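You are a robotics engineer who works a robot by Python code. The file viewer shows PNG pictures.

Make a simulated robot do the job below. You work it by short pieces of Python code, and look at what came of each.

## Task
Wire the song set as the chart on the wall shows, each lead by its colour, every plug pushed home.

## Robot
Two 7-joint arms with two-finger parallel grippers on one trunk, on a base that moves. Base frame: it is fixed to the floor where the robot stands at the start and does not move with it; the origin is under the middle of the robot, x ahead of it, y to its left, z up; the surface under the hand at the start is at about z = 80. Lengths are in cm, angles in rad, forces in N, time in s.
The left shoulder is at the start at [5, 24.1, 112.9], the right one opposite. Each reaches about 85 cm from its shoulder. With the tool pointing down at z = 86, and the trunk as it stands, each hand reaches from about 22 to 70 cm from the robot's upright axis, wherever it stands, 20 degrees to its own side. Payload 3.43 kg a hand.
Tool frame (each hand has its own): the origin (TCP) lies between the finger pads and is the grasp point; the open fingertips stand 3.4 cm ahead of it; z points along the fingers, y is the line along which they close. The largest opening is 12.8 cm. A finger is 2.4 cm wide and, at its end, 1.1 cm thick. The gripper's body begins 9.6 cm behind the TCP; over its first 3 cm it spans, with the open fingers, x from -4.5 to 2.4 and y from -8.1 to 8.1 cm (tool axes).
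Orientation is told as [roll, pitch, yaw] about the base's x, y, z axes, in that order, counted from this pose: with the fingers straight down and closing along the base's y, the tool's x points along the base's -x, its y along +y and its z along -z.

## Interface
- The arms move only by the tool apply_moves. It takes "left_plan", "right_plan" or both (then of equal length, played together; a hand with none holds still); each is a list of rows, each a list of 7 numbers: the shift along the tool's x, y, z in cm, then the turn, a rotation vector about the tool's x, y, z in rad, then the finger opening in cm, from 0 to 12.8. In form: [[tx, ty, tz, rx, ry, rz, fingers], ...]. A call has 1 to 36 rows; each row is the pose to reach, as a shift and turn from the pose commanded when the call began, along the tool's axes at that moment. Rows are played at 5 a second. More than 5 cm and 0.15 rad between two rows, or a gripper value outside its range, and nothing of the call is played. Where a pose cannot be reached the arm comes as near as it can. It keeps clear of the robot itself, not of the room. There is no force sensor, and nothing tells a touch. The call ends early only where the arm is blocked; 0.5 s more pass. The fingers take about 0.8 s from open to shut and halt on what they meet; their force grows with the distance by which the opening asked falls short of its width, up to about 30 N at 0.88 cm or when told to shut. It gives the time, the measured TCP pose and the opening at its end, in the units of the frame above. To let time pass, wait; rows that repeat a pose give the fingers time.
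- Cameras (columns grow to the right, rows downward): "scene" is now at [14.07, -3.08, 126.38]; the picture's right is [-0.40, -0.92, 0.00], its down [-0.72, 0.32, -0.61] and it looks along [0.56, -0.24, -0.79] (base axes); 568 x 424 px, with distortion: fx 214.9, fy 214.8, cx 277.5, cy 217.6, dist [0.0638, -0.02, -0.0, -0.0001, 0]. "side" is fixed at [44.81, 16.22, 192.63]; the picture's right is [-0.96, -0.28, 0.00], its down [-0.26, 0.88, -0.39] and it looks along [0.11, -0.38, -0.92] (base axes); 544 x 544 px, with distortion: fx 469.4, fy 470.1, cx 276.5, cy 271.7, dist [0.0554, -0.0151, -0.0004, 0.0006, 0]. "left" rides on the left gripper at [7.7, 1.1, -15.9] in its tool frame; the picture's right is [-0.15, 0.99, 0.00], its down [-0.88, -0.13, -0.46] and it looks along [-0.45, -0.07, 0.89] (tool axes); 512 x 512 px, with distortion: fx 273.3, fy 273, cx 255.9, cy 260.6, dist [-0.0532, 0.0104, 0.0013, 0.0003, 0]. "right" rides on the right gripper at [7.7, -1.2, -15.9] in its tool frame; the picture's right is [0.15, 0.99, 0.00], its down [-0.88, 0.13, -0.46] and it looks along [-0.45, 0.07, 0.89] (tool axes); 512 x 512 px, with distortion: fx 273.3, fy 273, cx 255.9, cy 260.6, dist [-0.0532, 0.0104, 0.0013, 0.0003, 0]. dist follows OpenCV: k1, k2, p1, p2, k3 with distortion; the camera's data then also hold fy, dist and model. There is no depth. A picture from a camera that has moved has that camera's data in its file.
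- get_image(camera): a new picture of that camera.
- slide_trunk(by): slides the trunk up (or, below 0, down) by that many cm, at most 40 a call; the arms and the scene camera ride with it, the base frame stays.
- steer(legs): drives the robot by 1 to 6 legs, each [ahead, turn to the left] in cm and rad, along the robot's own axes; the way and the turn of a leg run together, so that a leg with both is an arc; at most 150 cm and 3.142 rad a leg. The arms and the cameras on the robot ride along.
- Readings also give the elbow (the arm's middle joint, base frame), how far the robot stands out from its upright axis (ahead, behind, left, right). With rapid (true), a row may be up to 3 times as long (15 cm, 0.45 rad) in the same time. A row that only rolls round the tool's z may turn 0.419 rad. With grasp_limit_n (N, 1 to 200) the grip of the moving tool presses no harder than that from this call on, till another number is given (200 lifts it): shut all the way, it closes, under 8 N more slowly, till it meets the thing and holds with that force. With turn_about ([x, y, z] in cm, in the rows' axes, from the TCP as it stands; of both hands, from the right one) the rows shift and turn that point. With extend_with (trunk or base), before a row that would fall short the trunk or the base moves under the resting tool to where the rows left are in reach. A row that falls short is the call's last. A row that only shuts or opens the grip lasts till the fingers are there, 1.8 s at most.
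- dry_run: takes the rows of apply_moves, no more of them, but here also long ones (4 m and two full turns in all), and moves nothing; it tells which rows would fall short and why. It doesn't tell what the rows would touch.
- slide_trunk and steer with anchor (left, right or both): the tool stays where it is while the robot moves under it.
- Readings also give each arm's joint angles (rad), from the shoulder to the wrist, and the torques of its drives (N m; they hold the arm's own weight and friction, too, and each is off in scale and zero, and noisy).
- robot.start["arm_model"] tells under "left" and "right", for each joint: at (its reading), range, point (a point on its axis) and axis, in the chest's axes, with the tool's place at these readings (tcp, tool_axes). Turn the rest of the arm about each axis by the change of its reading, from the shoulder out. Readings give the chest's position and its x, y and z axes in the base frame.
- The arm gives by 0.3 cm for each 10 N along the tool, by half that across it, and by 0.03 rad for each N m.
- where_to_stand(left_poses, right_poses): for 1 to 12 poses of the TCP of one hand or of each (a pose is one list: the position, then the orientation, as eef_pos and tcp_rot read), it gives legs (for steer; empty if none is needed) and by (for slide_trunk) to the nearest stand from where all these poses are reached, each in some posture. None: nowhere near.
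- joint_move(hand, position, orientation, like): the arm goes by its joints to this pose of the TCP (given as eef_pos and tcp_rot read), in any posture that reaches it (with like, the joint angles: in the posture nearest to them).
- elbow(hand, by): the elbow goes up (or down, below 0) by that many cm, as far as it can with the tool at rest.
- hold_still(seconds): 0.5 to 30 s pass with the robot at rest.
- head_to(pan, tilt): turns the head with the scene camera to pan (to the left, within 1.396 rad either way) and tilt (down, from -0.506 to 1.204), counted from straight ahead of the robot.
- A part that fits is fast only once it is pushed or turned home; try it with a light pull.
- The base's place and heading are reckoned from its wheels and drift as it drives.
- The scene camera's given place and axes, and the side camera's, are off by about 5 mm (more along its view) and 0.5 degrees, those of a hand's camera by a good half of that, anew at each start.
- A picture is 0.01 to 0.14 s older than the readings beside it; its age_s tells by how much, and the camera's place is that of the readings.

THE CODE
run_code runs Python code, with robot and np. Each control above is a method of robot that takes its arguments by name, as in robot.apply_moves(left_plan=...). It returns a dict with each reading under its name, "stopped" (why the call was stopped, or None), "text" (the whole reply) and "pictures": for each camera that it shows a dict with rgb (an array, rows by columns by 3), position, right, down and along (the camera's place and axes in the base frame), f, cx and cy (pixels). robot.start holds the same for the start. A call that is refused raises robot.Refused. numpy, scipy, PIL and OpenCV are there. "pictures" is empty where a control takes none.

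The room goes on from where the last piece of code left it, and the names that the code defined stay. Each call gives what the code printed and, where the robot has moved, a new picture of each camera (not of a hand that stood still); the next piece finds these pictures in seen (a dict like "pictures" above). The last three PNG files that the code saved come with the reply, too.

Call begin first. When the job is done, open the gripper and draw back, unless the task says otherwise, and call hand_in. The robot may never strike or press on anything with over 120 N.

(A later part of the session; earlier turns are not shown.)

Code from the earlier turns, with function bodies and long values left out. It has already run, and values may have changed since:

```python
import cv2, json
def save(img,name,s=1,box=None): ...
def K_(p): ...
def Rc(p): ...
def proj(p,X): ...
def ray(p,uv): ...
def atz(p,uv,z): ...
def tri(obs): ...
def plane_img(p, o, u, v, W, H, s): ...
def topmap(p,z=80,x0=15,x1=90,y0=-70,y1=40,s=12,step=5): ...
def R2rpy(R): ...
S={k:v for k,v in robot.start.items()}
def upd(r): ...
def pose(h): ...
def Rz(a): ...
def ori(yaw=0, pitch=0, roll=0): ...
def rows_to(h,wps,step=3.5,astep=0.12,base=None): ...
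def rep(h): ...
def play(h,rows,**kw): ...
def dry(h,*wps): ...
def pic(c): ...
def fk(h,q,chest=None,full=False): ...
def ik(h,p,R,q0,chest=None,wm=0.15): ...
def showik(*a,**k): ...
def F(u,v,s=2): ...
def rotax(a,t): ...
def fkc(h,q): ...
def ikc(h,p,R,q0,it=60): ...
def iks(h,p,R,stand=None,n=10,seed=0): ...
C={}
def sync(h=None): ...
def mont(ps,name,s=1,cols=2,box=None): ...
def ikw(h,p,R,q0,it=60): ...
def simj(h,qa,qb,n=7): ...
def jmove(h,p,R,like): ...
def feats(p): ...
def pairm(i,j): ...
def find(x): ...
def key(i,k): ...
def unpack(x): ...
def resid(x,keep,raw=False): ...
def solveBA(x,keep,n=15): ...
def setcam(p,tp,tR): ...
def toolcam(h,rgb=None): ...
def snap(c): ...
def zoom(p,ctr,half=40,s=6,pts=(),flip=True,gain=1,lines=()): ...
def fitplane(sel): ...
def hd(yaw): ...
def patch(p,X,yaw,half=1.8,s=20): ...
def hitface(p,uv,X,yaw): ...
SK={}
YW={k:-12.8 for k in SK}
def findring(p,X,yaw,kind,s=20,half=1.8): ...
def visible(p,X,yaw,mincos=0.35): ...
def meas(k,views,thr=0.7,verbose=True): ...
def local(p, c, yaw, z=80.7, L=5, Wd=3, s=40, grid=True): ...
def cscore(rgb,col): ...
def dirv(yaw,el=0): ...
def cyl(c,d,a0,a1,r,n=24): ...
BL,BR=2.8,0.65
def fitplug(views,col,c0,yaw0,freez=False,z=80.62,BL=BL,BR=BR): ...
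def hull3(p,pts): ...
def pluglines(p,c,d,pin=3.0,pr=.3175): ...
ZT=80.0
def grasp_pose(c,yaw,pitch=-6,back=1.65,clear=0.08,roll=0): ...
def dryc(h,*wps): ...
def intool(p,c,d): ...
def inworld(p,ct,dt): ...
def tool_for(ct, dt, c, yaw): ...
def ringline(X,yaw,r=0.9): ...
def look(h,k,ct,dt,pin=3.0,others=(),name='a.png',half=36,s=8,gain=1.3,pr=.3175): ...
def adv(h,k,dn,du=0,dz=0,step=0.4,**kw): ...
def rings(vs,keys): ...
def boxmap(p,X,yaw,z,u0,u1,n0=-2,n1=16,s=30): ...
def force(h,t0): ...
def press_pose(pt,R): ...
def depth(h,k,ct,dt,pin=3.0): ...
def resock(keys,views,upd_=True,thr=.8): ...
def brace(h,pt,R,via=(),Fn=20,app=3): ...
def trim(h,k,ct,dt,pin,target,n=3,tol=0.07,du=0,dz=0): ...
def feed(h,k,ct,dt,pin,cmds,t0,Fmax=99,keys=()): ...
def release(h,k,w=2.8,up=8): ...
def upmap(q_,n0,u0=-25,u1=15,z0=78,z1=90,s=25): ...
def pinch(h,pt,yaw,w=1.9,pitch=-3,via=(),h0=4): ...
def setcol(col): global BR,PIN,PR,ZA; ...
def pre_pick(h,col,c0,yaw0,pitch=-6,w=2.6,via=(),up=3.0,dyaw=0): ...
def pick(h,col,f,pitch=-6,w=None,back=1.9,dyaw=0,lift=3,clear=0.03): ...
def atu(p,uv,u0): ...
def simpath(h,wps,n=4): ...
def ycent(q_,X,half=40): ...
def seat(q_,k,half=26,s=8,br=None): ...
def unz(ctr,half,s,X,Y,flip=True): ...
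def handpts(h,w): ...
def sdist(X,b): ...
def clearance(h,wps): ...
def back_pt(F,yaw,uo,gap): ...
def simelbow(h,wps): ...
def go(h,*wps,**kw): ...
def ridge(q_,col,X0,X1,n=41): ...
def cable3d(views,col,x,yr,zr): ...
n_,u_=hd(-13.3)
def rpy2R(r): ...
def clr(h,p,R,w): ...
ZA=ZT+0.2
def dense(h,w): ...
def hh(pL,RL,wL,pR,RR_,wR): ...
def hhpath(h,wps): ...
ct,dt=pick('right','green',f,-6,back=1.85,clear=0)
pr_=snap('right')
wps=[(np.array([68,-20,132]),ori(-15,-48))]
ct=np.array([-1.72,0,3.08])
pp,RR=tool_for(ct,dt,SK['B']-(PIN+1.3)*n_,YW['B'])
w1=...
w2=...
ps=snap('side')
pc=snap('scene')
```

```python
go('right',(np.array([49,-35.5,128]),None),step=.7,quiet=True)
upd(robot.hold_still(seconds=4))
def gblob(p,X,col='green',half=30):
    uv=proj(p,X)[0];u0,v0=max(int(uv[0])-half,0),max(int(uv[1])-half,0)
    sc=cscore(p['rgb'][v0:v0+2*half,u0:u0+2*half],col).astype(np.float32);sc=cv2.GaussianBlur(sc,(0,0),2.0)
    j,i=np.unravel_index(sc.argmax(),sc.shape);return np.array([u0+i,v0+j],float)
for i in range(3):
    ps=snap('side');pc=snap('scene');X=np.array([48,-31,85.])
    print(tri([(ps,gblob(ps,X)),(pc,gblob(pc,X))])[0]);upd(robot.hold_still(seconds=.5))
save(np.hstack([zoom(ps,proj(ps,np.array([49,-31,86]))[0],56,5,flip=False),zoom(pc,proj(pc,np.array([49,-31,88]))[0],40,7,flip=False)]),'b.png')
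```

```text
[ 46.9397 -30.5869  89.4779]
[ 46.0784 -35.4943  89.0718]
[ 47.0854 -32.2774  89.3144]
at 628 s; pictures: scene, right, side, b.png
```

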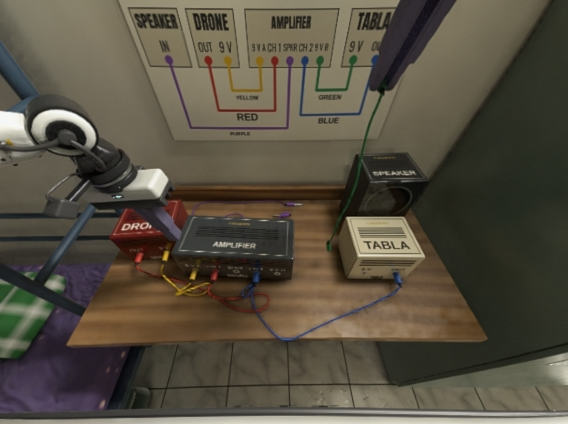

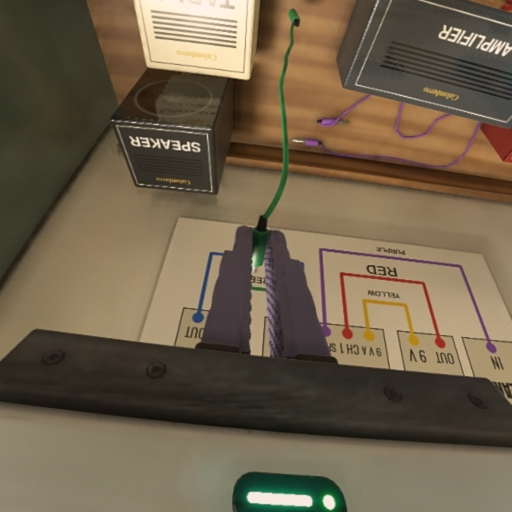

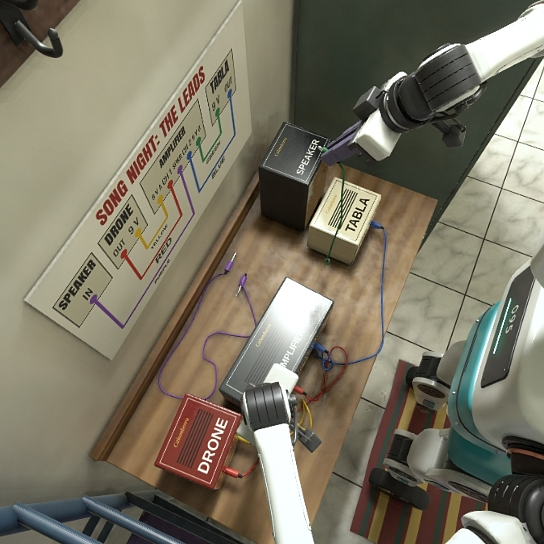

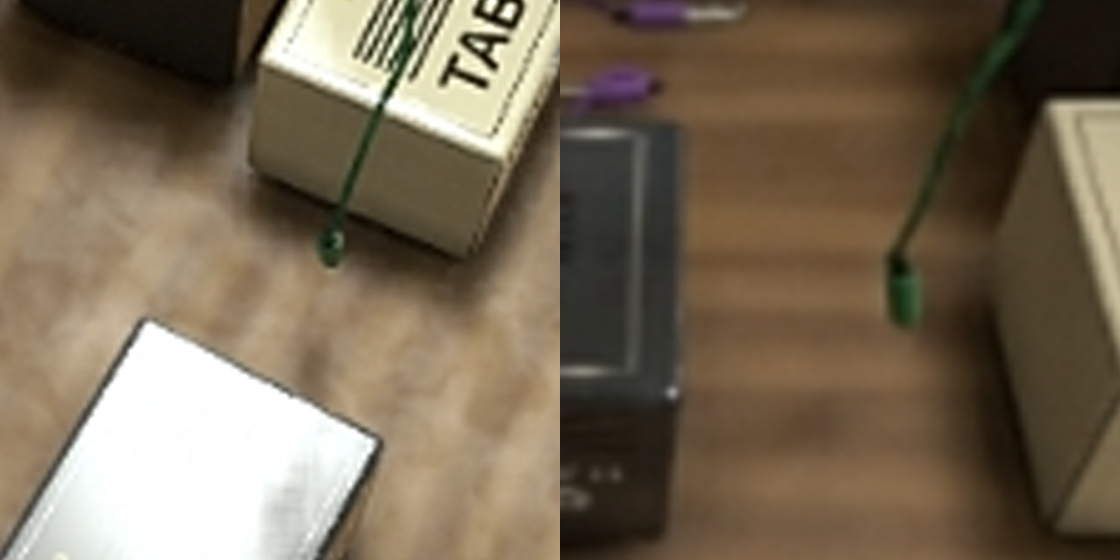

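```python
w2=[(np.array([52,-34,123]),ori(-12,-29)),(np.array([52,-34,120.6]),ori(-12,-29))]
go('right',*w2,step=.7,hold=4,quiet=True)
w3=[(np.array([47,-33,119]),ori(-12,-27)),(np.array([43,-32,115]),ori(-12,-22)),(np.array([37,-30,107]),ori(-12,-10)),(np.array([34,-25,98]),ori(-12,-6)),(np.array([36,-19,91]),RR)]
go('right',*w3,step=1.2,hold=3)
ps=snap('side');pc=snap('scene');pr_=snap('right')
save(topmap(pr_,80.5,24,56,-48,-8,s=22),'b.png')
```

```text
right pos [ 35.82 -18.9   91.26] rpy [ -0.29  -6.13 -13.18] w 1.07 q [ 1.79  0.15 -2.04  2.   -1.66  1.12 -1.24] elb [32.81, -44.75, 128.61] t 642.2
at 642 s; pictures: scene, right, side, b.png
```

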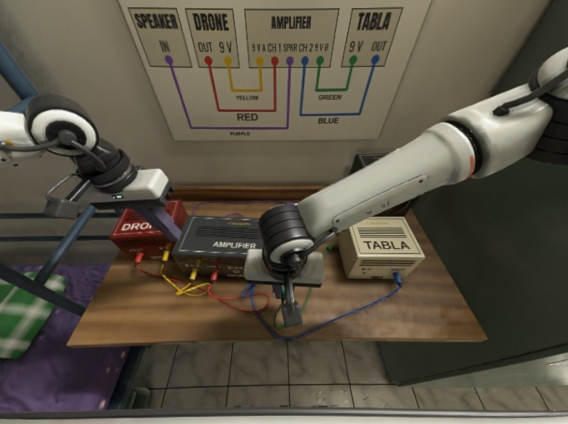

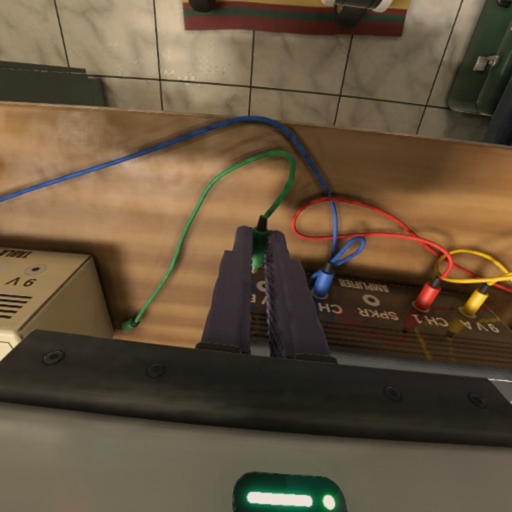

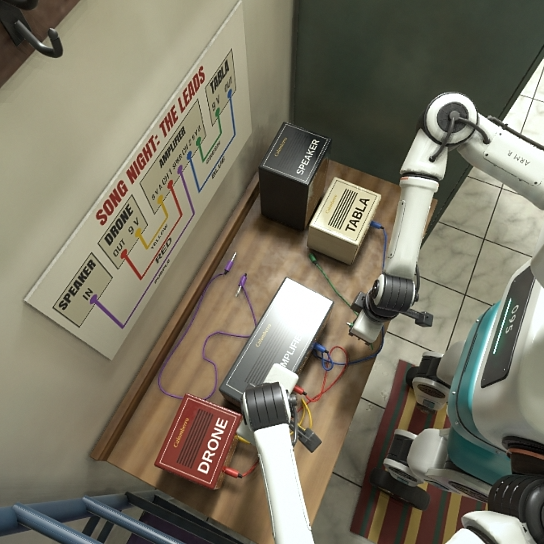

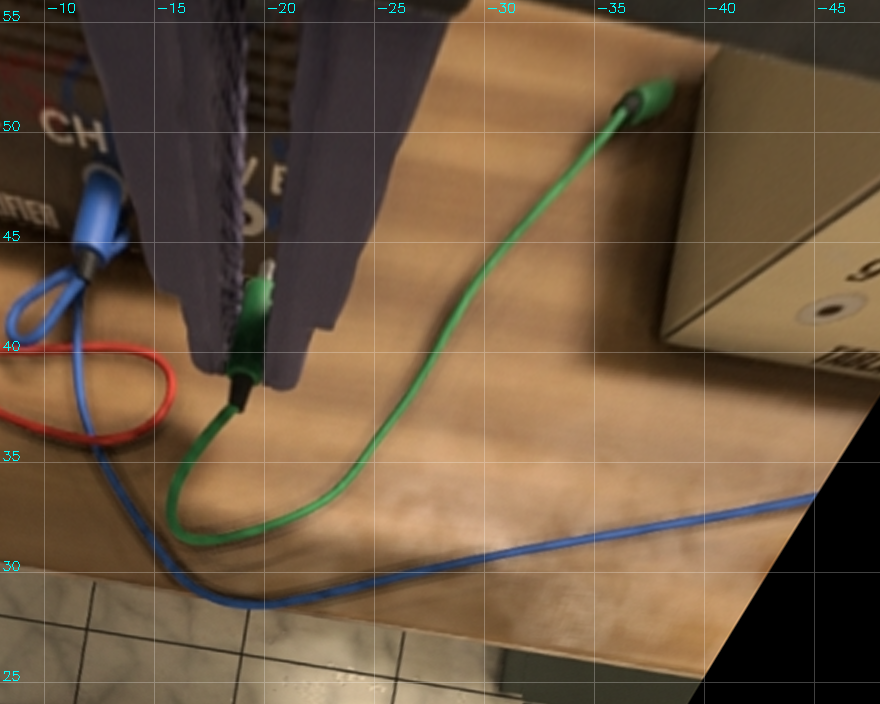

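```python
go('right',(pp-1.0*n_+[0,0,1],RR),(pp,RR),step=1.3,quiet=True)
p=trim('right','B',ct,dt,PIN,-0.9)
for yw in(-75,-68,-60):
    via=[(np.array([43,0,98]),ori(-40,-8),7),(np.array([39.5,-3,95]),ori(yw,-15),7),(np.array([38.5,-4.5,91]),ori(yw,-18),7)]
    t_=dryc('left',*via);print(yw,t_[:100])
    if t_.startswith('every'): break
d=hhpath('left',via);print(d)
if d>.8: go('left',*via)
vs=look('right','B',ct,dt,PIN,others=['left'],pr=PR,half=36,s=8,gain=1.6)
```

```text
trim [-1.04 -0.01 -0.08] -0.9
-75 every row is in reach
3.5
left pos [38.54 -4.74 91.02] rpy [ -0.29 -17.99 -74.77] w 6.93 q [ 1.47  0.96 -1.85  2.31 -1.95  1.04 -2.85] elb [34.81, 31.44, 120.65] t 652.0
tip-socket n,u,z [-1.04 -0.   -0.09] axis u,z deg [0.1 0.1]
at 652 s; pictures: scene, right, left, side, a.png
```

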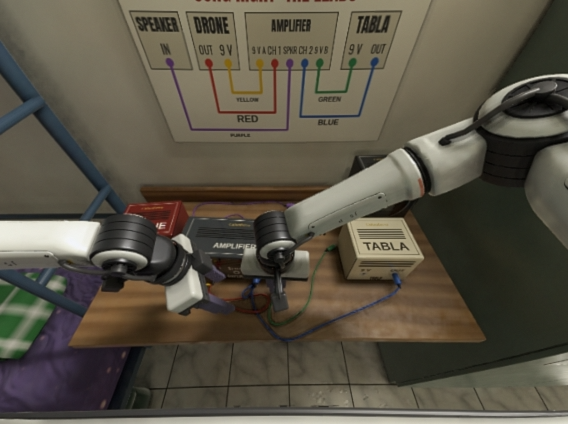

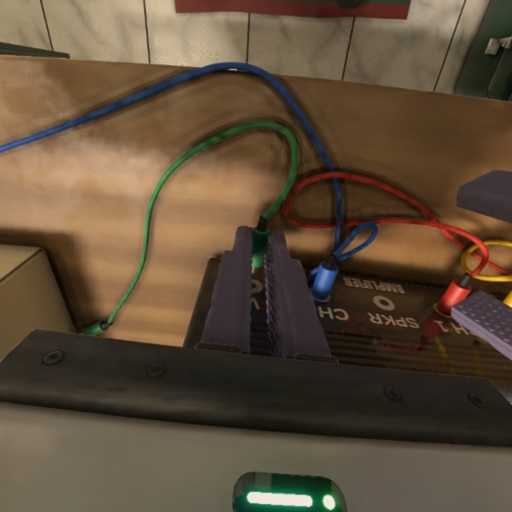

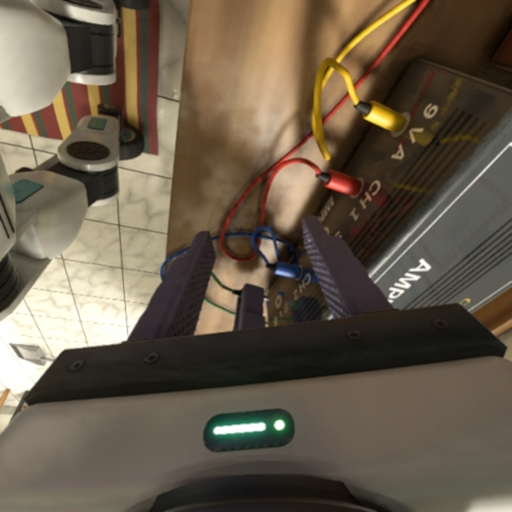

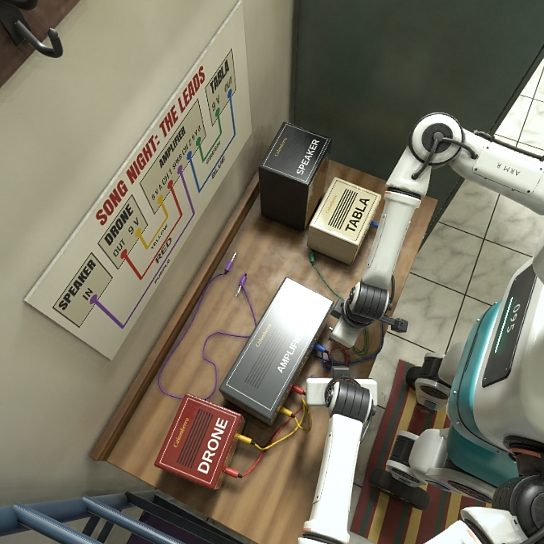

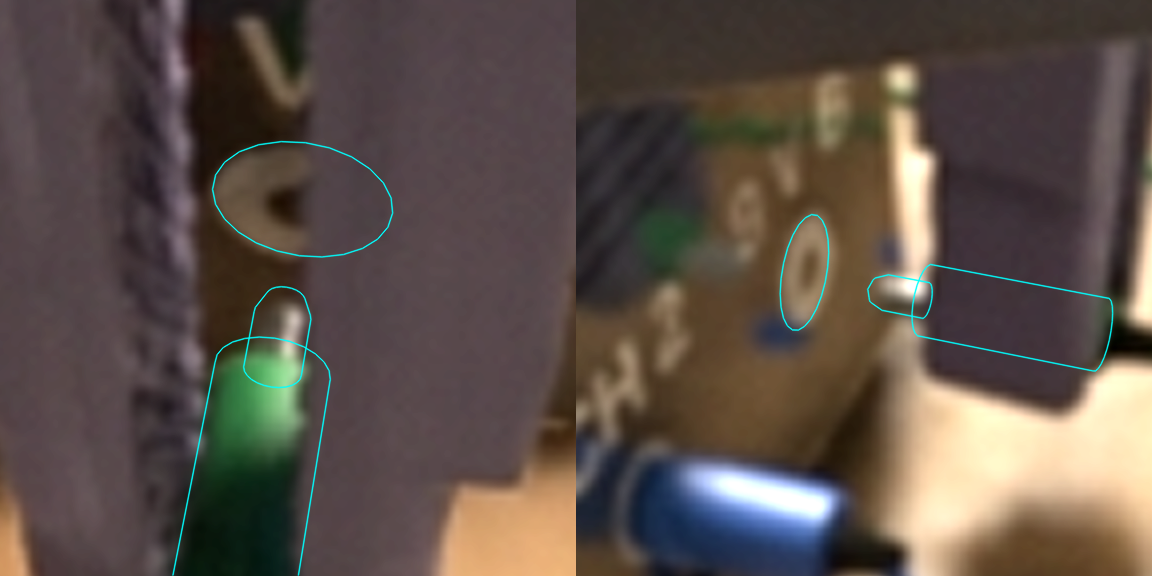

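```python
ct=np.array([-1.64,0,3.08])
ptb=np.r_[SK['CH2'][:2],91.55]+9*n_+1*u_;Rb=ori(-13,-5,-22);pb=press_pose(ptb,Rb)
via=[(np.array([38.5,-1.5,93]),ori(-55,-12),0),(np.array([40,0,97]),ori(-25,-6),0),(np.array([46,-3,98]),ori(-15,-5,-10),0)]
d=hhpath('left',via+[(pb+[0,0,3],Rb,0)]);print('hh',d)
if d>0.8:
    BRC=brace('left',ptb,Rb,via=via,Fn=24)
    p=trim('right','B',ct,dt,PIN,-0.35,du=-0.02,dz=0.03)
    vs=look('right','B',ct,dt,PIN,pr=PR,half=36,s=8,gain=1.6)
```

```text
hh 2.2
left pos [ 53.6  -13.48  98.34] rpy [-22.23  -4.81 -13.06] w 0.0 q [ 1.51  0.62 -1.58  1.62 -1.45  1.17 -2.26] elb [40.51, 22.32, 121.42] t 656.3
brace cmd dz -1.6 at [ 0.09 -0.05 -0.08] F [  3.4  -6.2 -23.2]
trim [-0.53  0.01 -0.02] -0.35
tip-socket n,u,z [-0.53  0.01 -0.02] axis u,z deg [0.1 0.2]
at 665 s; pictures: scene, right, left, side, a.png
```

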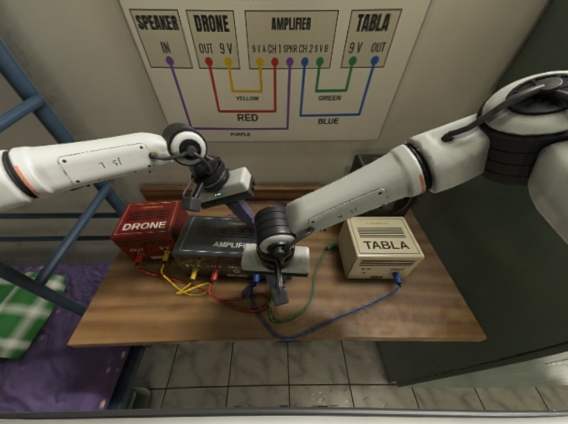

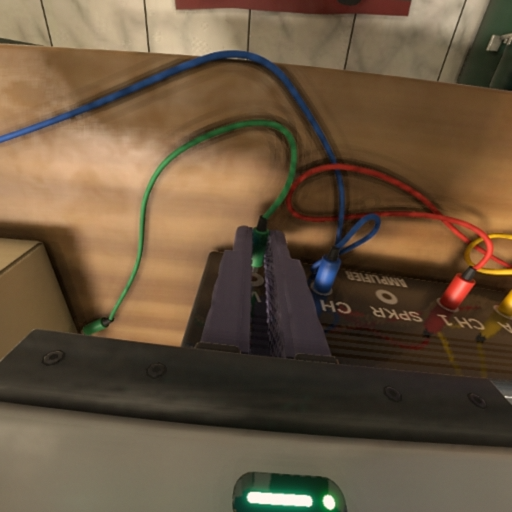

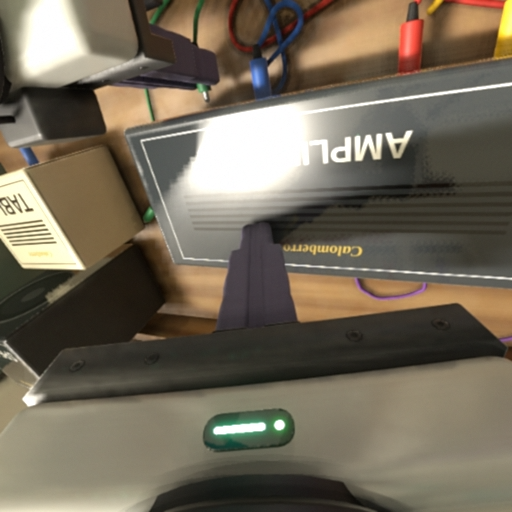

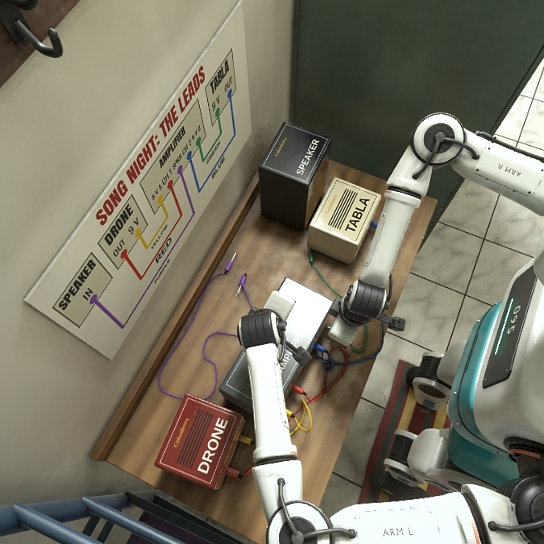

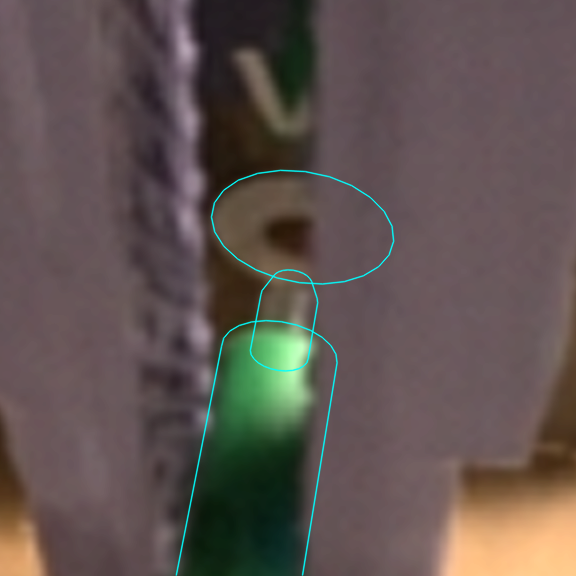

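```python
tq0=np.array(S['right_joint torques'])
ok=feed('right','B',ct,dt,PIN,[0.2,0.55,0.9],tq0,Fmax=7,keys=['SPKR'])
if ok: ok=feed('right','B',ct,dt,PIN,[1.25,1.55,1.85,2.1,2.3],tq0,Fmax=17.5,keys=['SPKR'])
vs=look('right','B',ct,dt,PIN,pr=PR,half=36,s=8,gain=1.6,others=['left'])
```

```text
cmd 0.20 at [ 0.07  0.04 -0.02] Fn -0.1 Fu -0.0 Fz -0.3 box []
cmd 0.55 at [0.12 0.01 0.11] Fn 4.7 Fu 0.5 Fz -1.2 box []
cmd 0.90 at [0.14 0.03 0.08] Fn 8.7 Fu 1.4 Fz -2.9 box []
tip-socket n,u,z [0.14 0.03 0.08] axis u,z deg [ 0.1 -0.5]
at 667 s; pictures: scene, right, side, a.png
```

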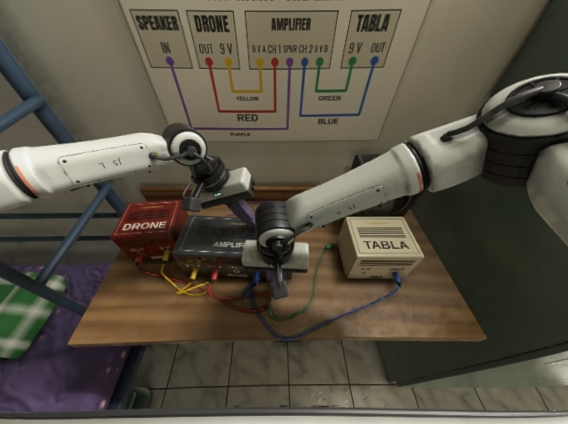

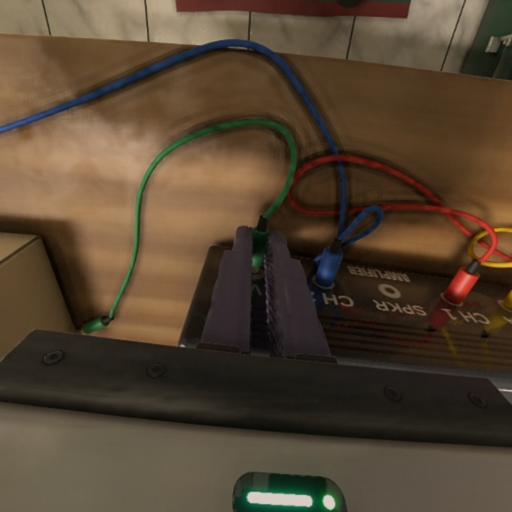

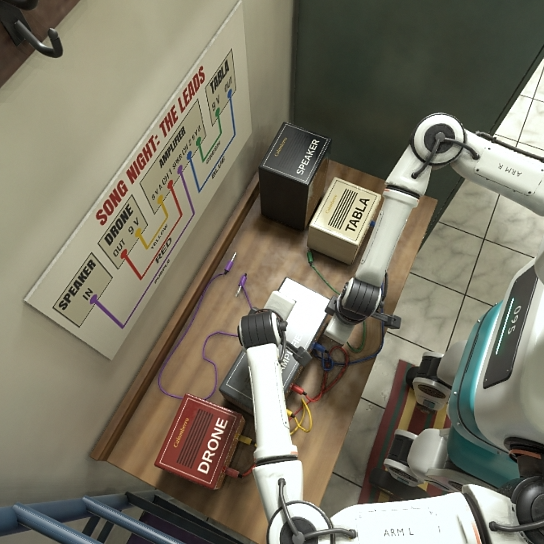

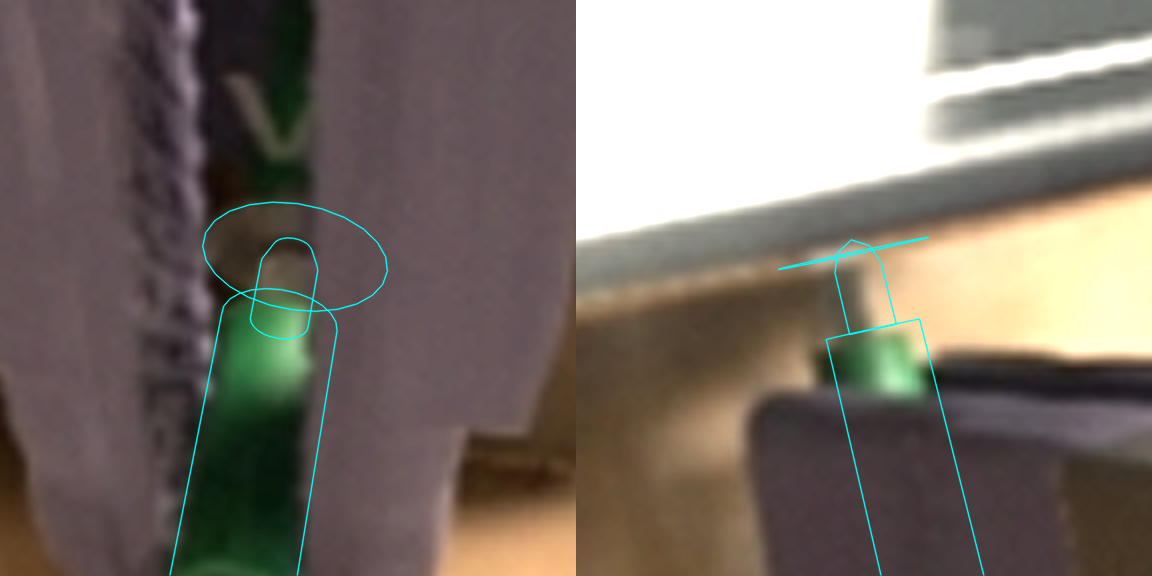

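```python
adv('right','B',-1.05,-0.03,0.13,hold=1)
p,e,cc=depth('right','B',ct,dt,PIN);print(e,cc)
tq0=np.array(S['right_joint torques'])
ok=feed('right','B',ct,dt,PIN,[0.2,0.5,0.8],tq0,Fmax=6,keys=['SPKR'])
vs=look('right','B',ct,dt,PIN,pr=PR,half=24,s=12,gain=1.8,others=['left'])
```

```text
[-0.26 -0.06  0.08] -0.15
cmd 0.20 at [-0.02  0.03  0.15] Fn 0.6 Fu -1.0 Fz -0.4 box []
cmd 0.50 at [0.12 0.1  0.14] Fn 2.7 Fu -0.1 Fz -0.3 box []
cmd 0.80 at [0.31 0.02 0.13] Fn 4.6 Fu 0.5 Fz -0.6 box []
tip-socket n,u,z [0.31 0.02 0.13] axis u,z deg [ 0.1 -0.2]
at 670 s; pictures: scene, side, a.png
```

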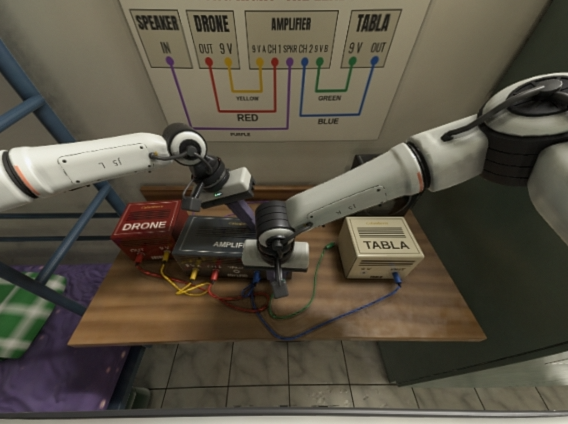

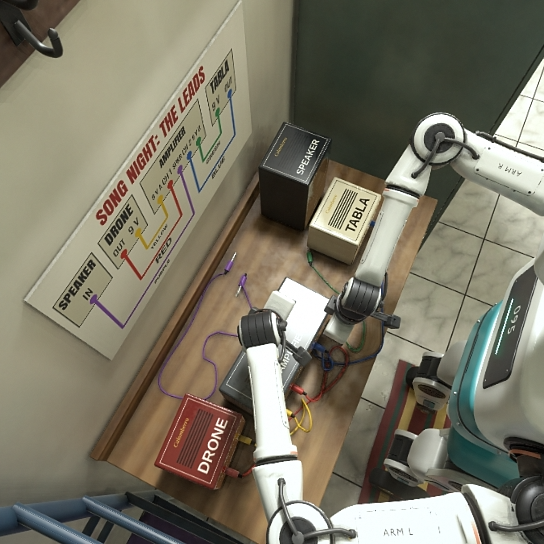

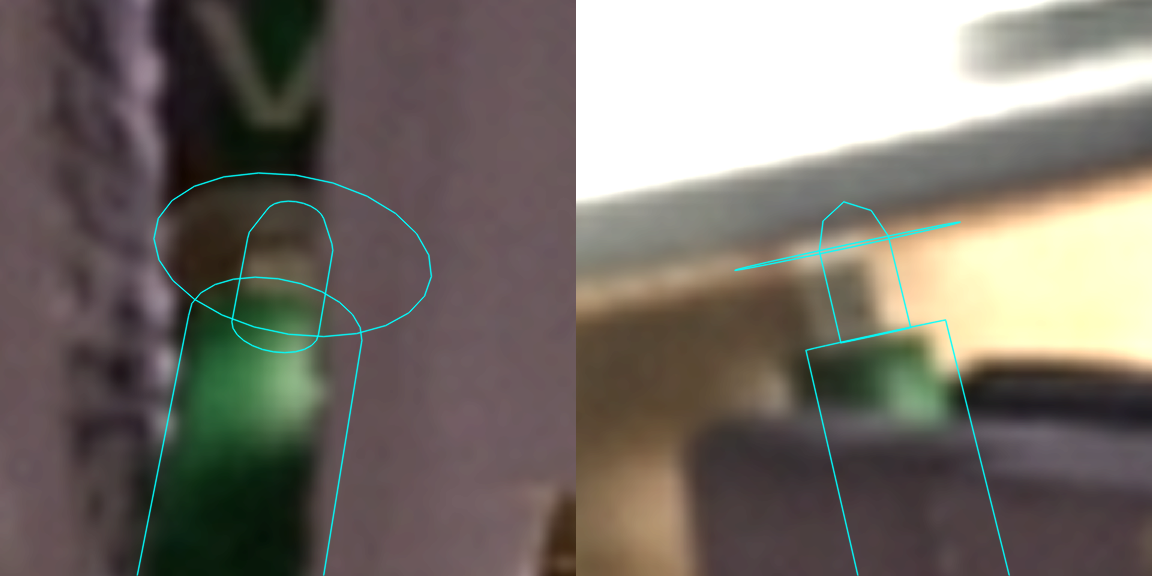

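```python
ok=feed('right','B',ct,dt,PIN,[1.1,1.4,1.7,2.0,2.3],tq0,Fmax=17.5,keys=['SPKR'])
vs=look('right','B',ct,dt,PIN,pr=PR,half=30,s=9,gain=1.8,others=['left'])
```

```text
cmd 1.10 at [0.52 0.08 0.18] Fn 7.7 Fu 1.2 Fz -1.7 box []
cmd 1.40 at [0.87 0.14 0.14] Fn 6.3 Fu 1.1 Fz -1.0 box []
cmd 1.70 at [0.91 0.08 0.14] Fn 10.5 Fu 0.2 Fz -2.0 box []
cmd 2.00 at [0.9  0.04 0.13] Fn 14.2 Fu 0.6 Fz -2.8 box []
cmd 2.30 at [0.98 0.   0.13] Fn 19.4 Fu 1.6 Fz -5.9 box []
tip-socket n,u,z [0.98 0.   0.13] axis u,z deg [ 0.2 -1.4]
at 673 s; pictures: scene, right, side, a.png
```

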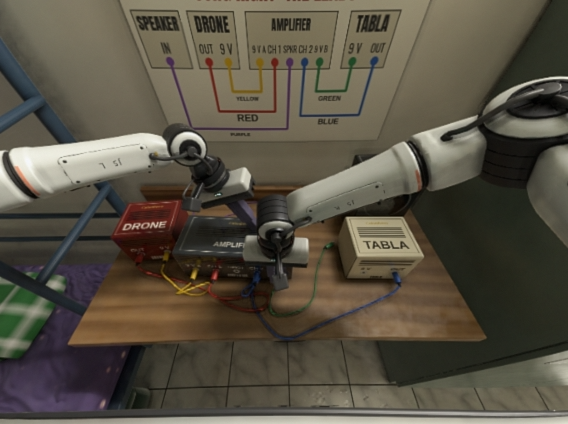

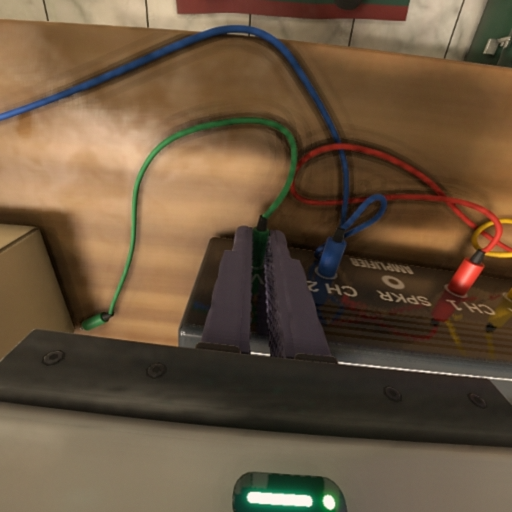

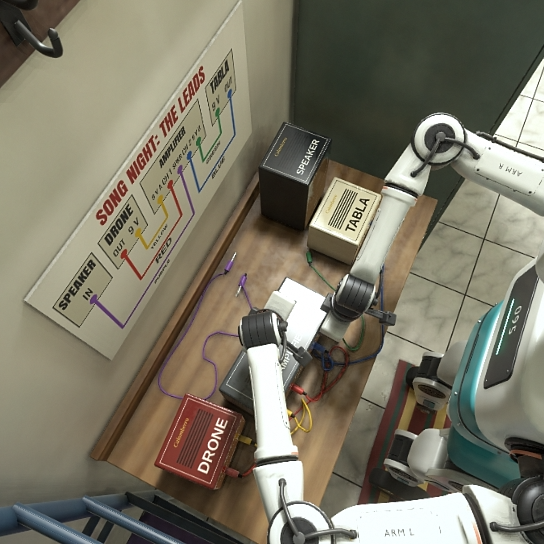

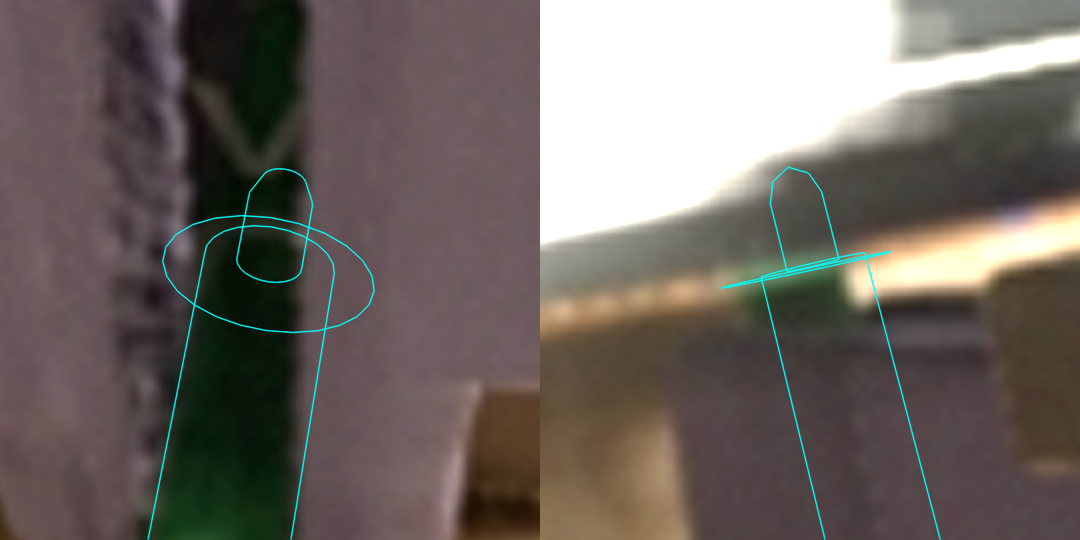

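```python
feed('right','B',ct,dt,PIN,[1.4,0.8,1.1],tq0,Fmax=30)
release('right','B',w=3.0,up=8)
go('left',(BRC[0]+[0,0,4],None),step=1.5,check=False,quiet=True)
print(C['right'][0]-pose('right')[0],C['left'][0]-pose('left')[0])
pr_=snap('right');pl=snap('left')
save(np.hstack([seat(pr_,'B',half=30,br=.55),seat(pl,'B',half=30,br=.55),seat(pl,'CH2',half=30)]),'a.png')
go('left',(np.array([50,2,100]),ori(-13,-5,-8)),quiet=True)
go('right',(np.array([40,-22,97]),None),(np.array([42,-31,96]),ori(-25,-6),3),quiet=True)
pr_=snap('right');save(topmap(pr_,80.4,26,56,-48,-12,s=24),'b.png')
```

```text
cmd 1.40 at [0.99 0.02 0.17] Fn 4.7 Fu -0.9 Fz -0.2 box []
cmd 0.80 at [0.88 0.07 0.13] Fn -2.8 Fu -1.5 Fz 2.2 box []
cmd 1.10 at [0.95 0.08 0.13] Fn -0.4 Fu -0.6 Fz 0.3 box []
[-0.0133 -0.0983 -0.2059] [-0.0226  0.0242 -0.1518]
at 683 s; pictures: scene, right, left, side, a.png, b.png
```

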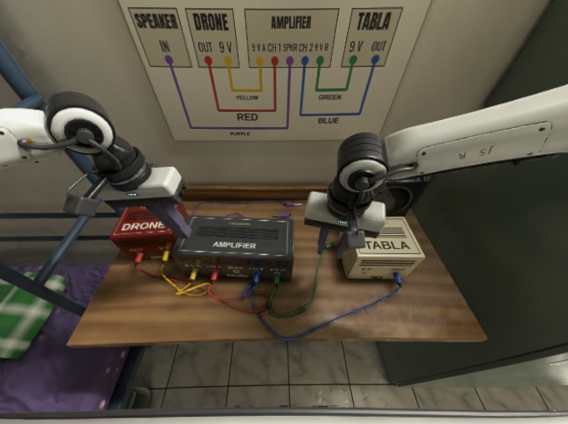

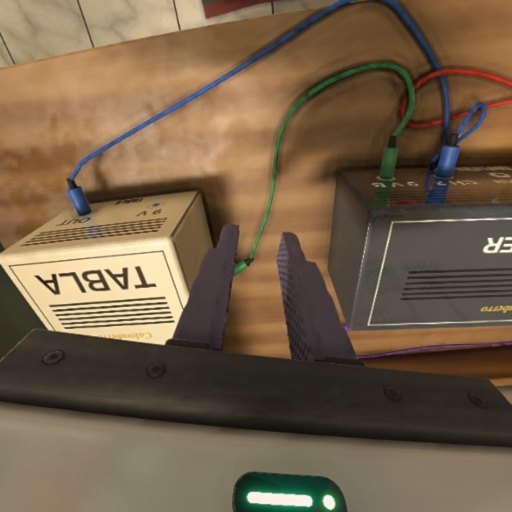

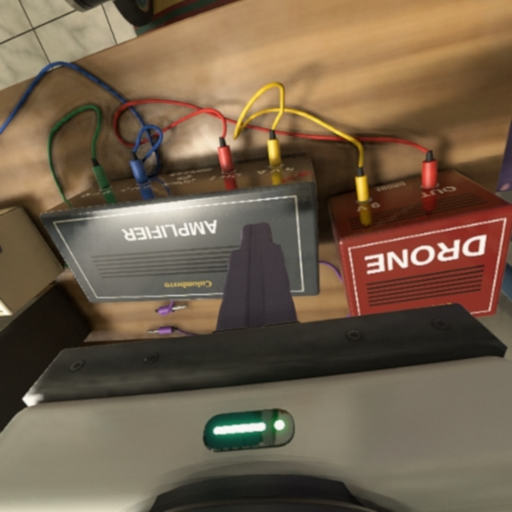

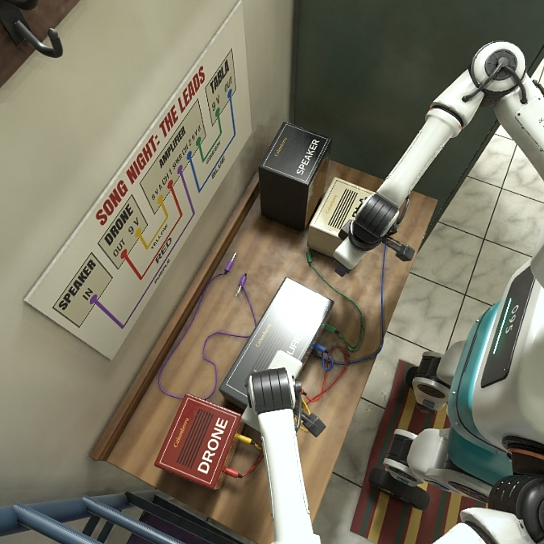

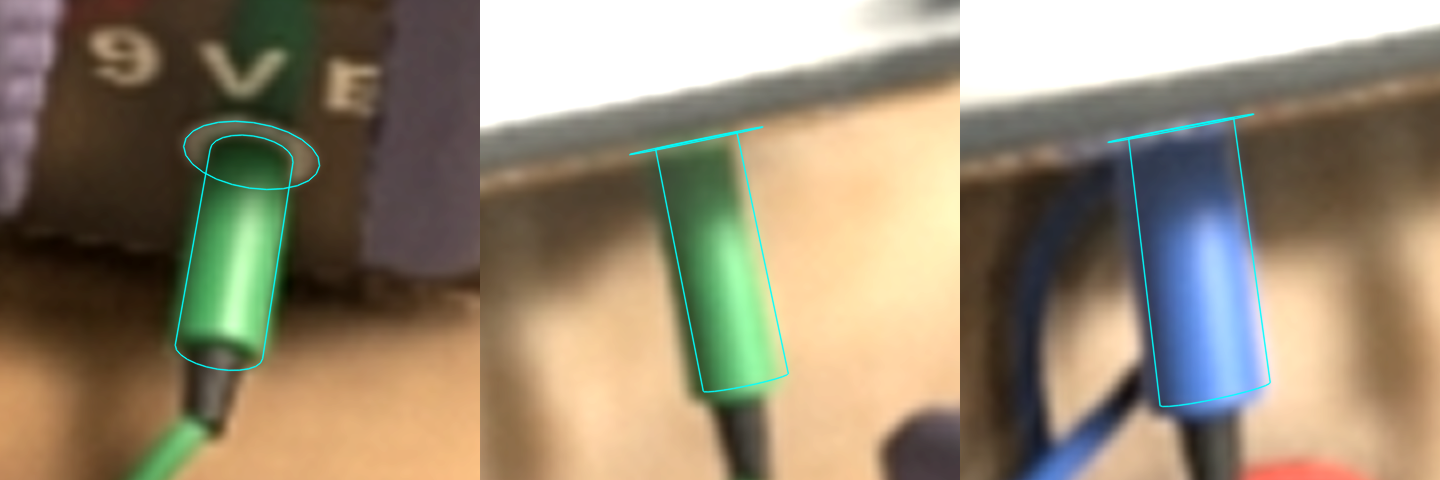

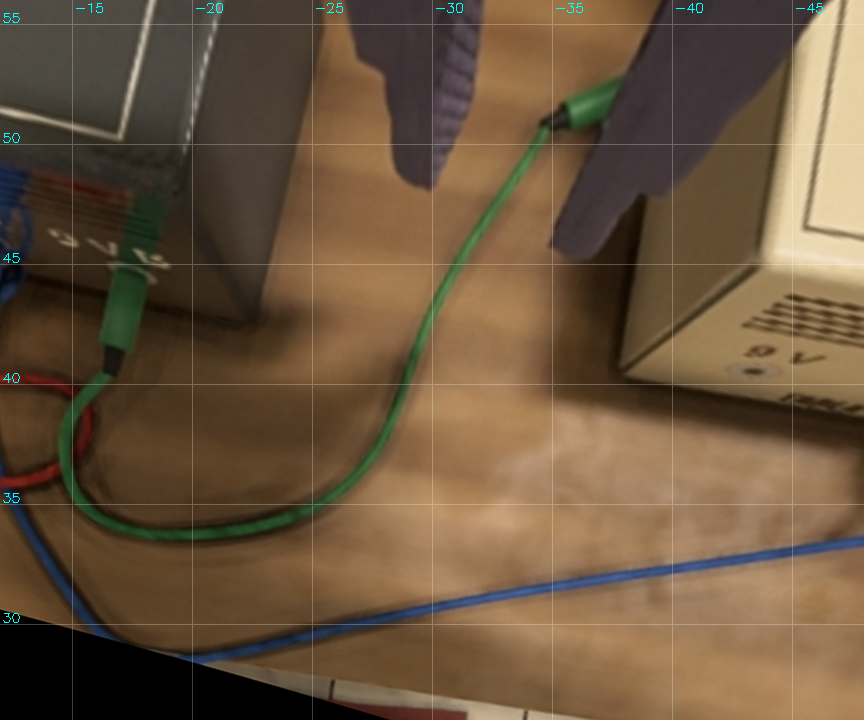

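```python
setcol('green')
pp,RR=grasp_pose([52.4,-38.3],-62,-6,1.85,0);print(clr('right',pp,RR,2.2))
go('right',(np.array([48,-33,93]),ori(-50,-8),5),quiet=True);v1=snap('right')
go('right',(np.array([50,-34.5,89]),ori(-62,-6),4),quiet=True);v2=snap('right')
f=fitplug([v1,v2],'green',[52.4,-38.3],-62,freez=True,z=ZA,BR=BR);print(f)
save(np.hstack([zoom(q_,proj(q_,f[0])[0],36,8,lines=pluglines(q_,f[0],dirv(f[1]),PIN,PR)) for q_ in(v1,v2)]),'a.png')
```

```text
{'tabla': 0.63, 'table': np.float64(0.0)}
(array([ 52.3551, -38.5296,  80.0526]), np.float64(-66.6539998951205), np.float64(0.082), 2)
at 685 s; pictures: scene, right, side, a.png
```

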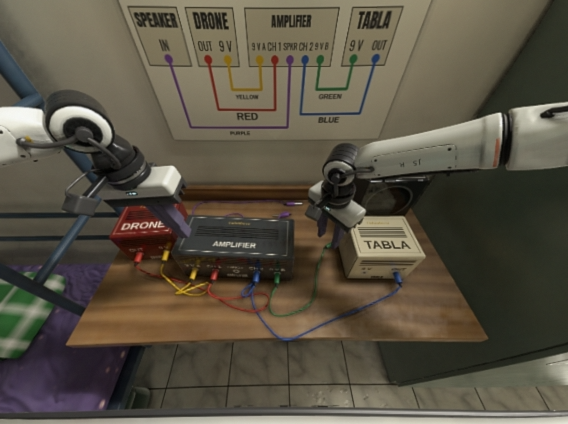

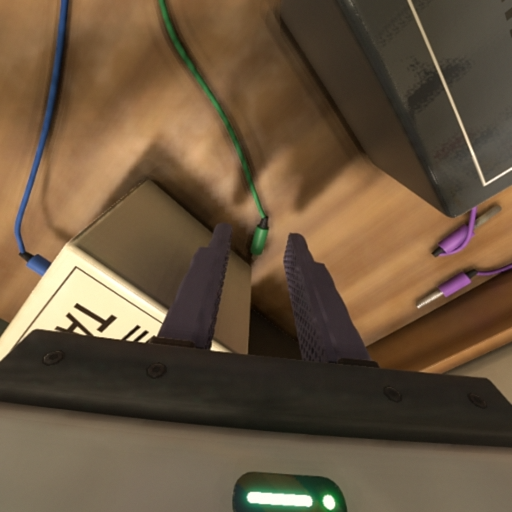

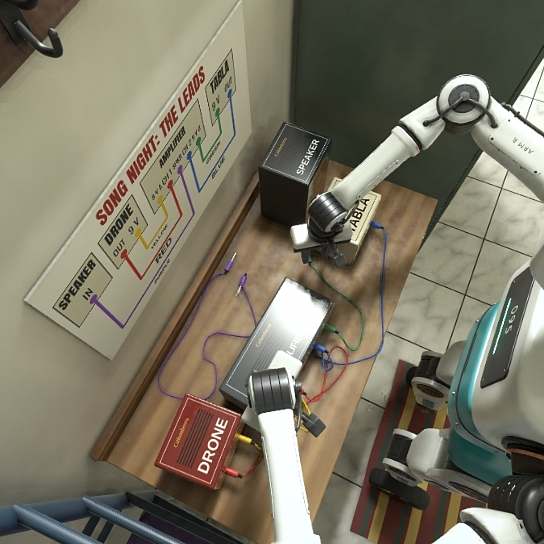

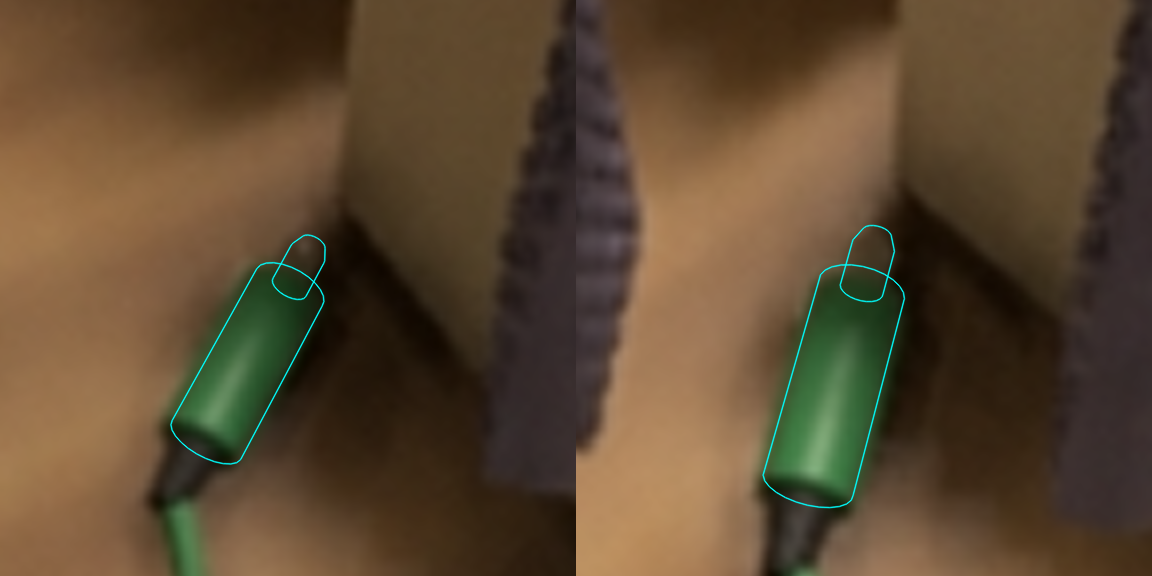

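```python
go('right',(np.array([46,-31,90]),ori(-28,-3),1.9),quiet=True);p=snap('right')
save(topmap(p,80.2,38,56,-40,-22,s=40,step=2),'b.png')
def cablept(p,col,X,yaw,z=80.2,half=2.0):
    n,u=hd(yaw);out=[]
    for a in(-1.5,-.75,0,.75,1.5):
        ts=np.arange(-half,half,.05);pts=np.r_[X[:2],z]+a*n+ts[:,None]*u;uv=proj(p,pts).astype(np.float32)
        px=cv2.remap(p['rgb'],uv[None,:,0],uv[None,:,1],cv2.INTER_LINEAR);sc=cscore(px,col)[0];sc=np.clip(sc-0.5*sc.max(),0,None)
        out.append((a,(ts*sc).sum()/max(sc.sum(),1e-6)))
    out=np.array(out);k,b=np.polyfit(out[:,0],out[:,1],1);return np.r_[X[:2],z]+b*u,yaw+np.degrees(np.arctan(k)),np.round(out[:,1],2)
cp=cablept(p,'green',np.array([46,-31.3]),-30);print(cp)
```

```text
(array([ 45.8285, -31.597 ,  80.2   ]), np.float64(-32.16437320318722), array([-0.3 , -0.3 , -0.33, -0.37, -0.41]))
at 687 s; pictures: scene, right, side, b.png
```

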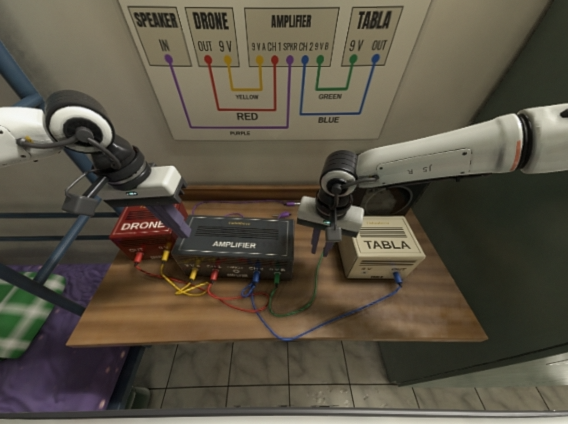

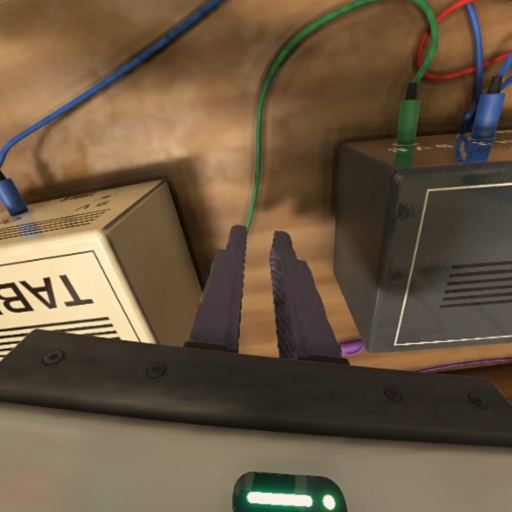

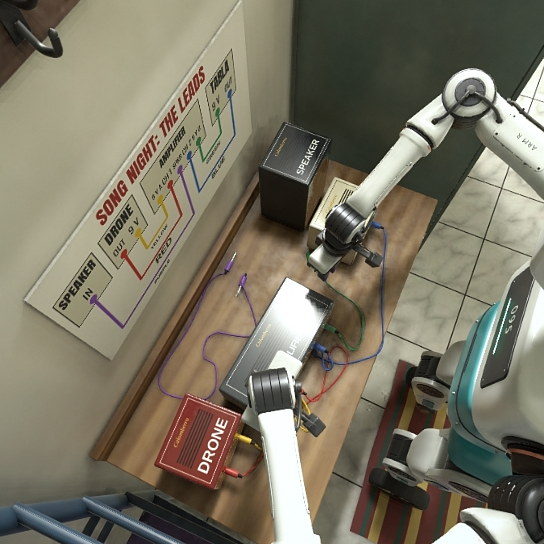

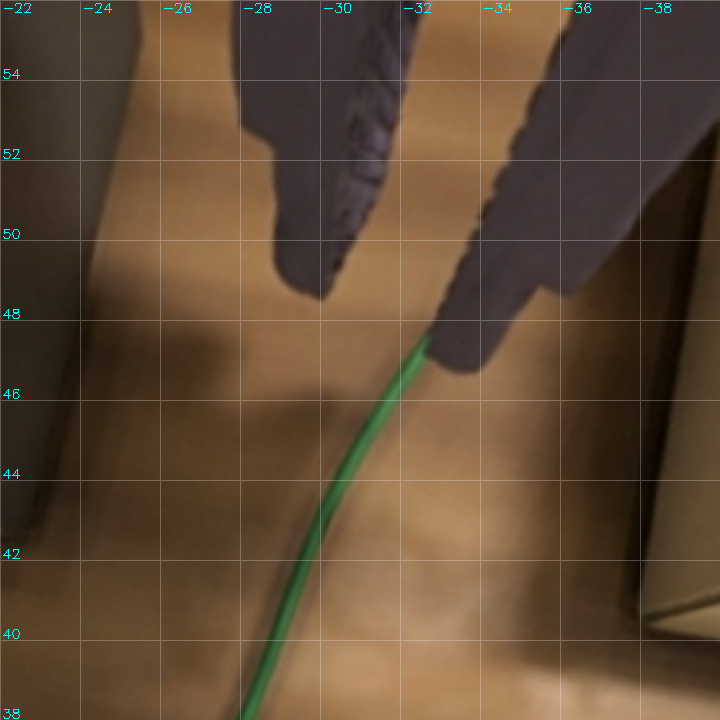

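```python
ZA=ZT+0.2
res=pinch('right',cp[0],cp[1],w=1.9,pitch=-3)
if S['right_gripper_width']>0.15:
    p1=C['right'][0].copy()
    go('right',(p1+[-1,0.5,0.7],None),(p1+[-7.5,2.2,0.7],ori(-25,-3)),step=1.0,quiet=True)
    go('right',(C['right'][0]-[0,0,.4],None),(None,None,2.0),hold=1,quiet=True)
go('right',(C['right'][0]+[0,0,6],None,2.4),(np.array([42,-31.5,92]),ori(-35,-6),5),hold=3,quiet=True);p=snap('right')
save(topmap(p,80.5,28,54,-42,-14,s=30,step=2),'b.png')
```

```text
right pos [ 45.57 -31.25  83.73] rpy [ -0.46  -3.15 -32.2 ] w 0.3 q [ 1.62  0.39 -2.15  1.64 -1.62  1.02 -1.48] elb [30.69, -51.5, 123.23] t 689.5
at 694 s; pictures: scene, right, side, b.png
```

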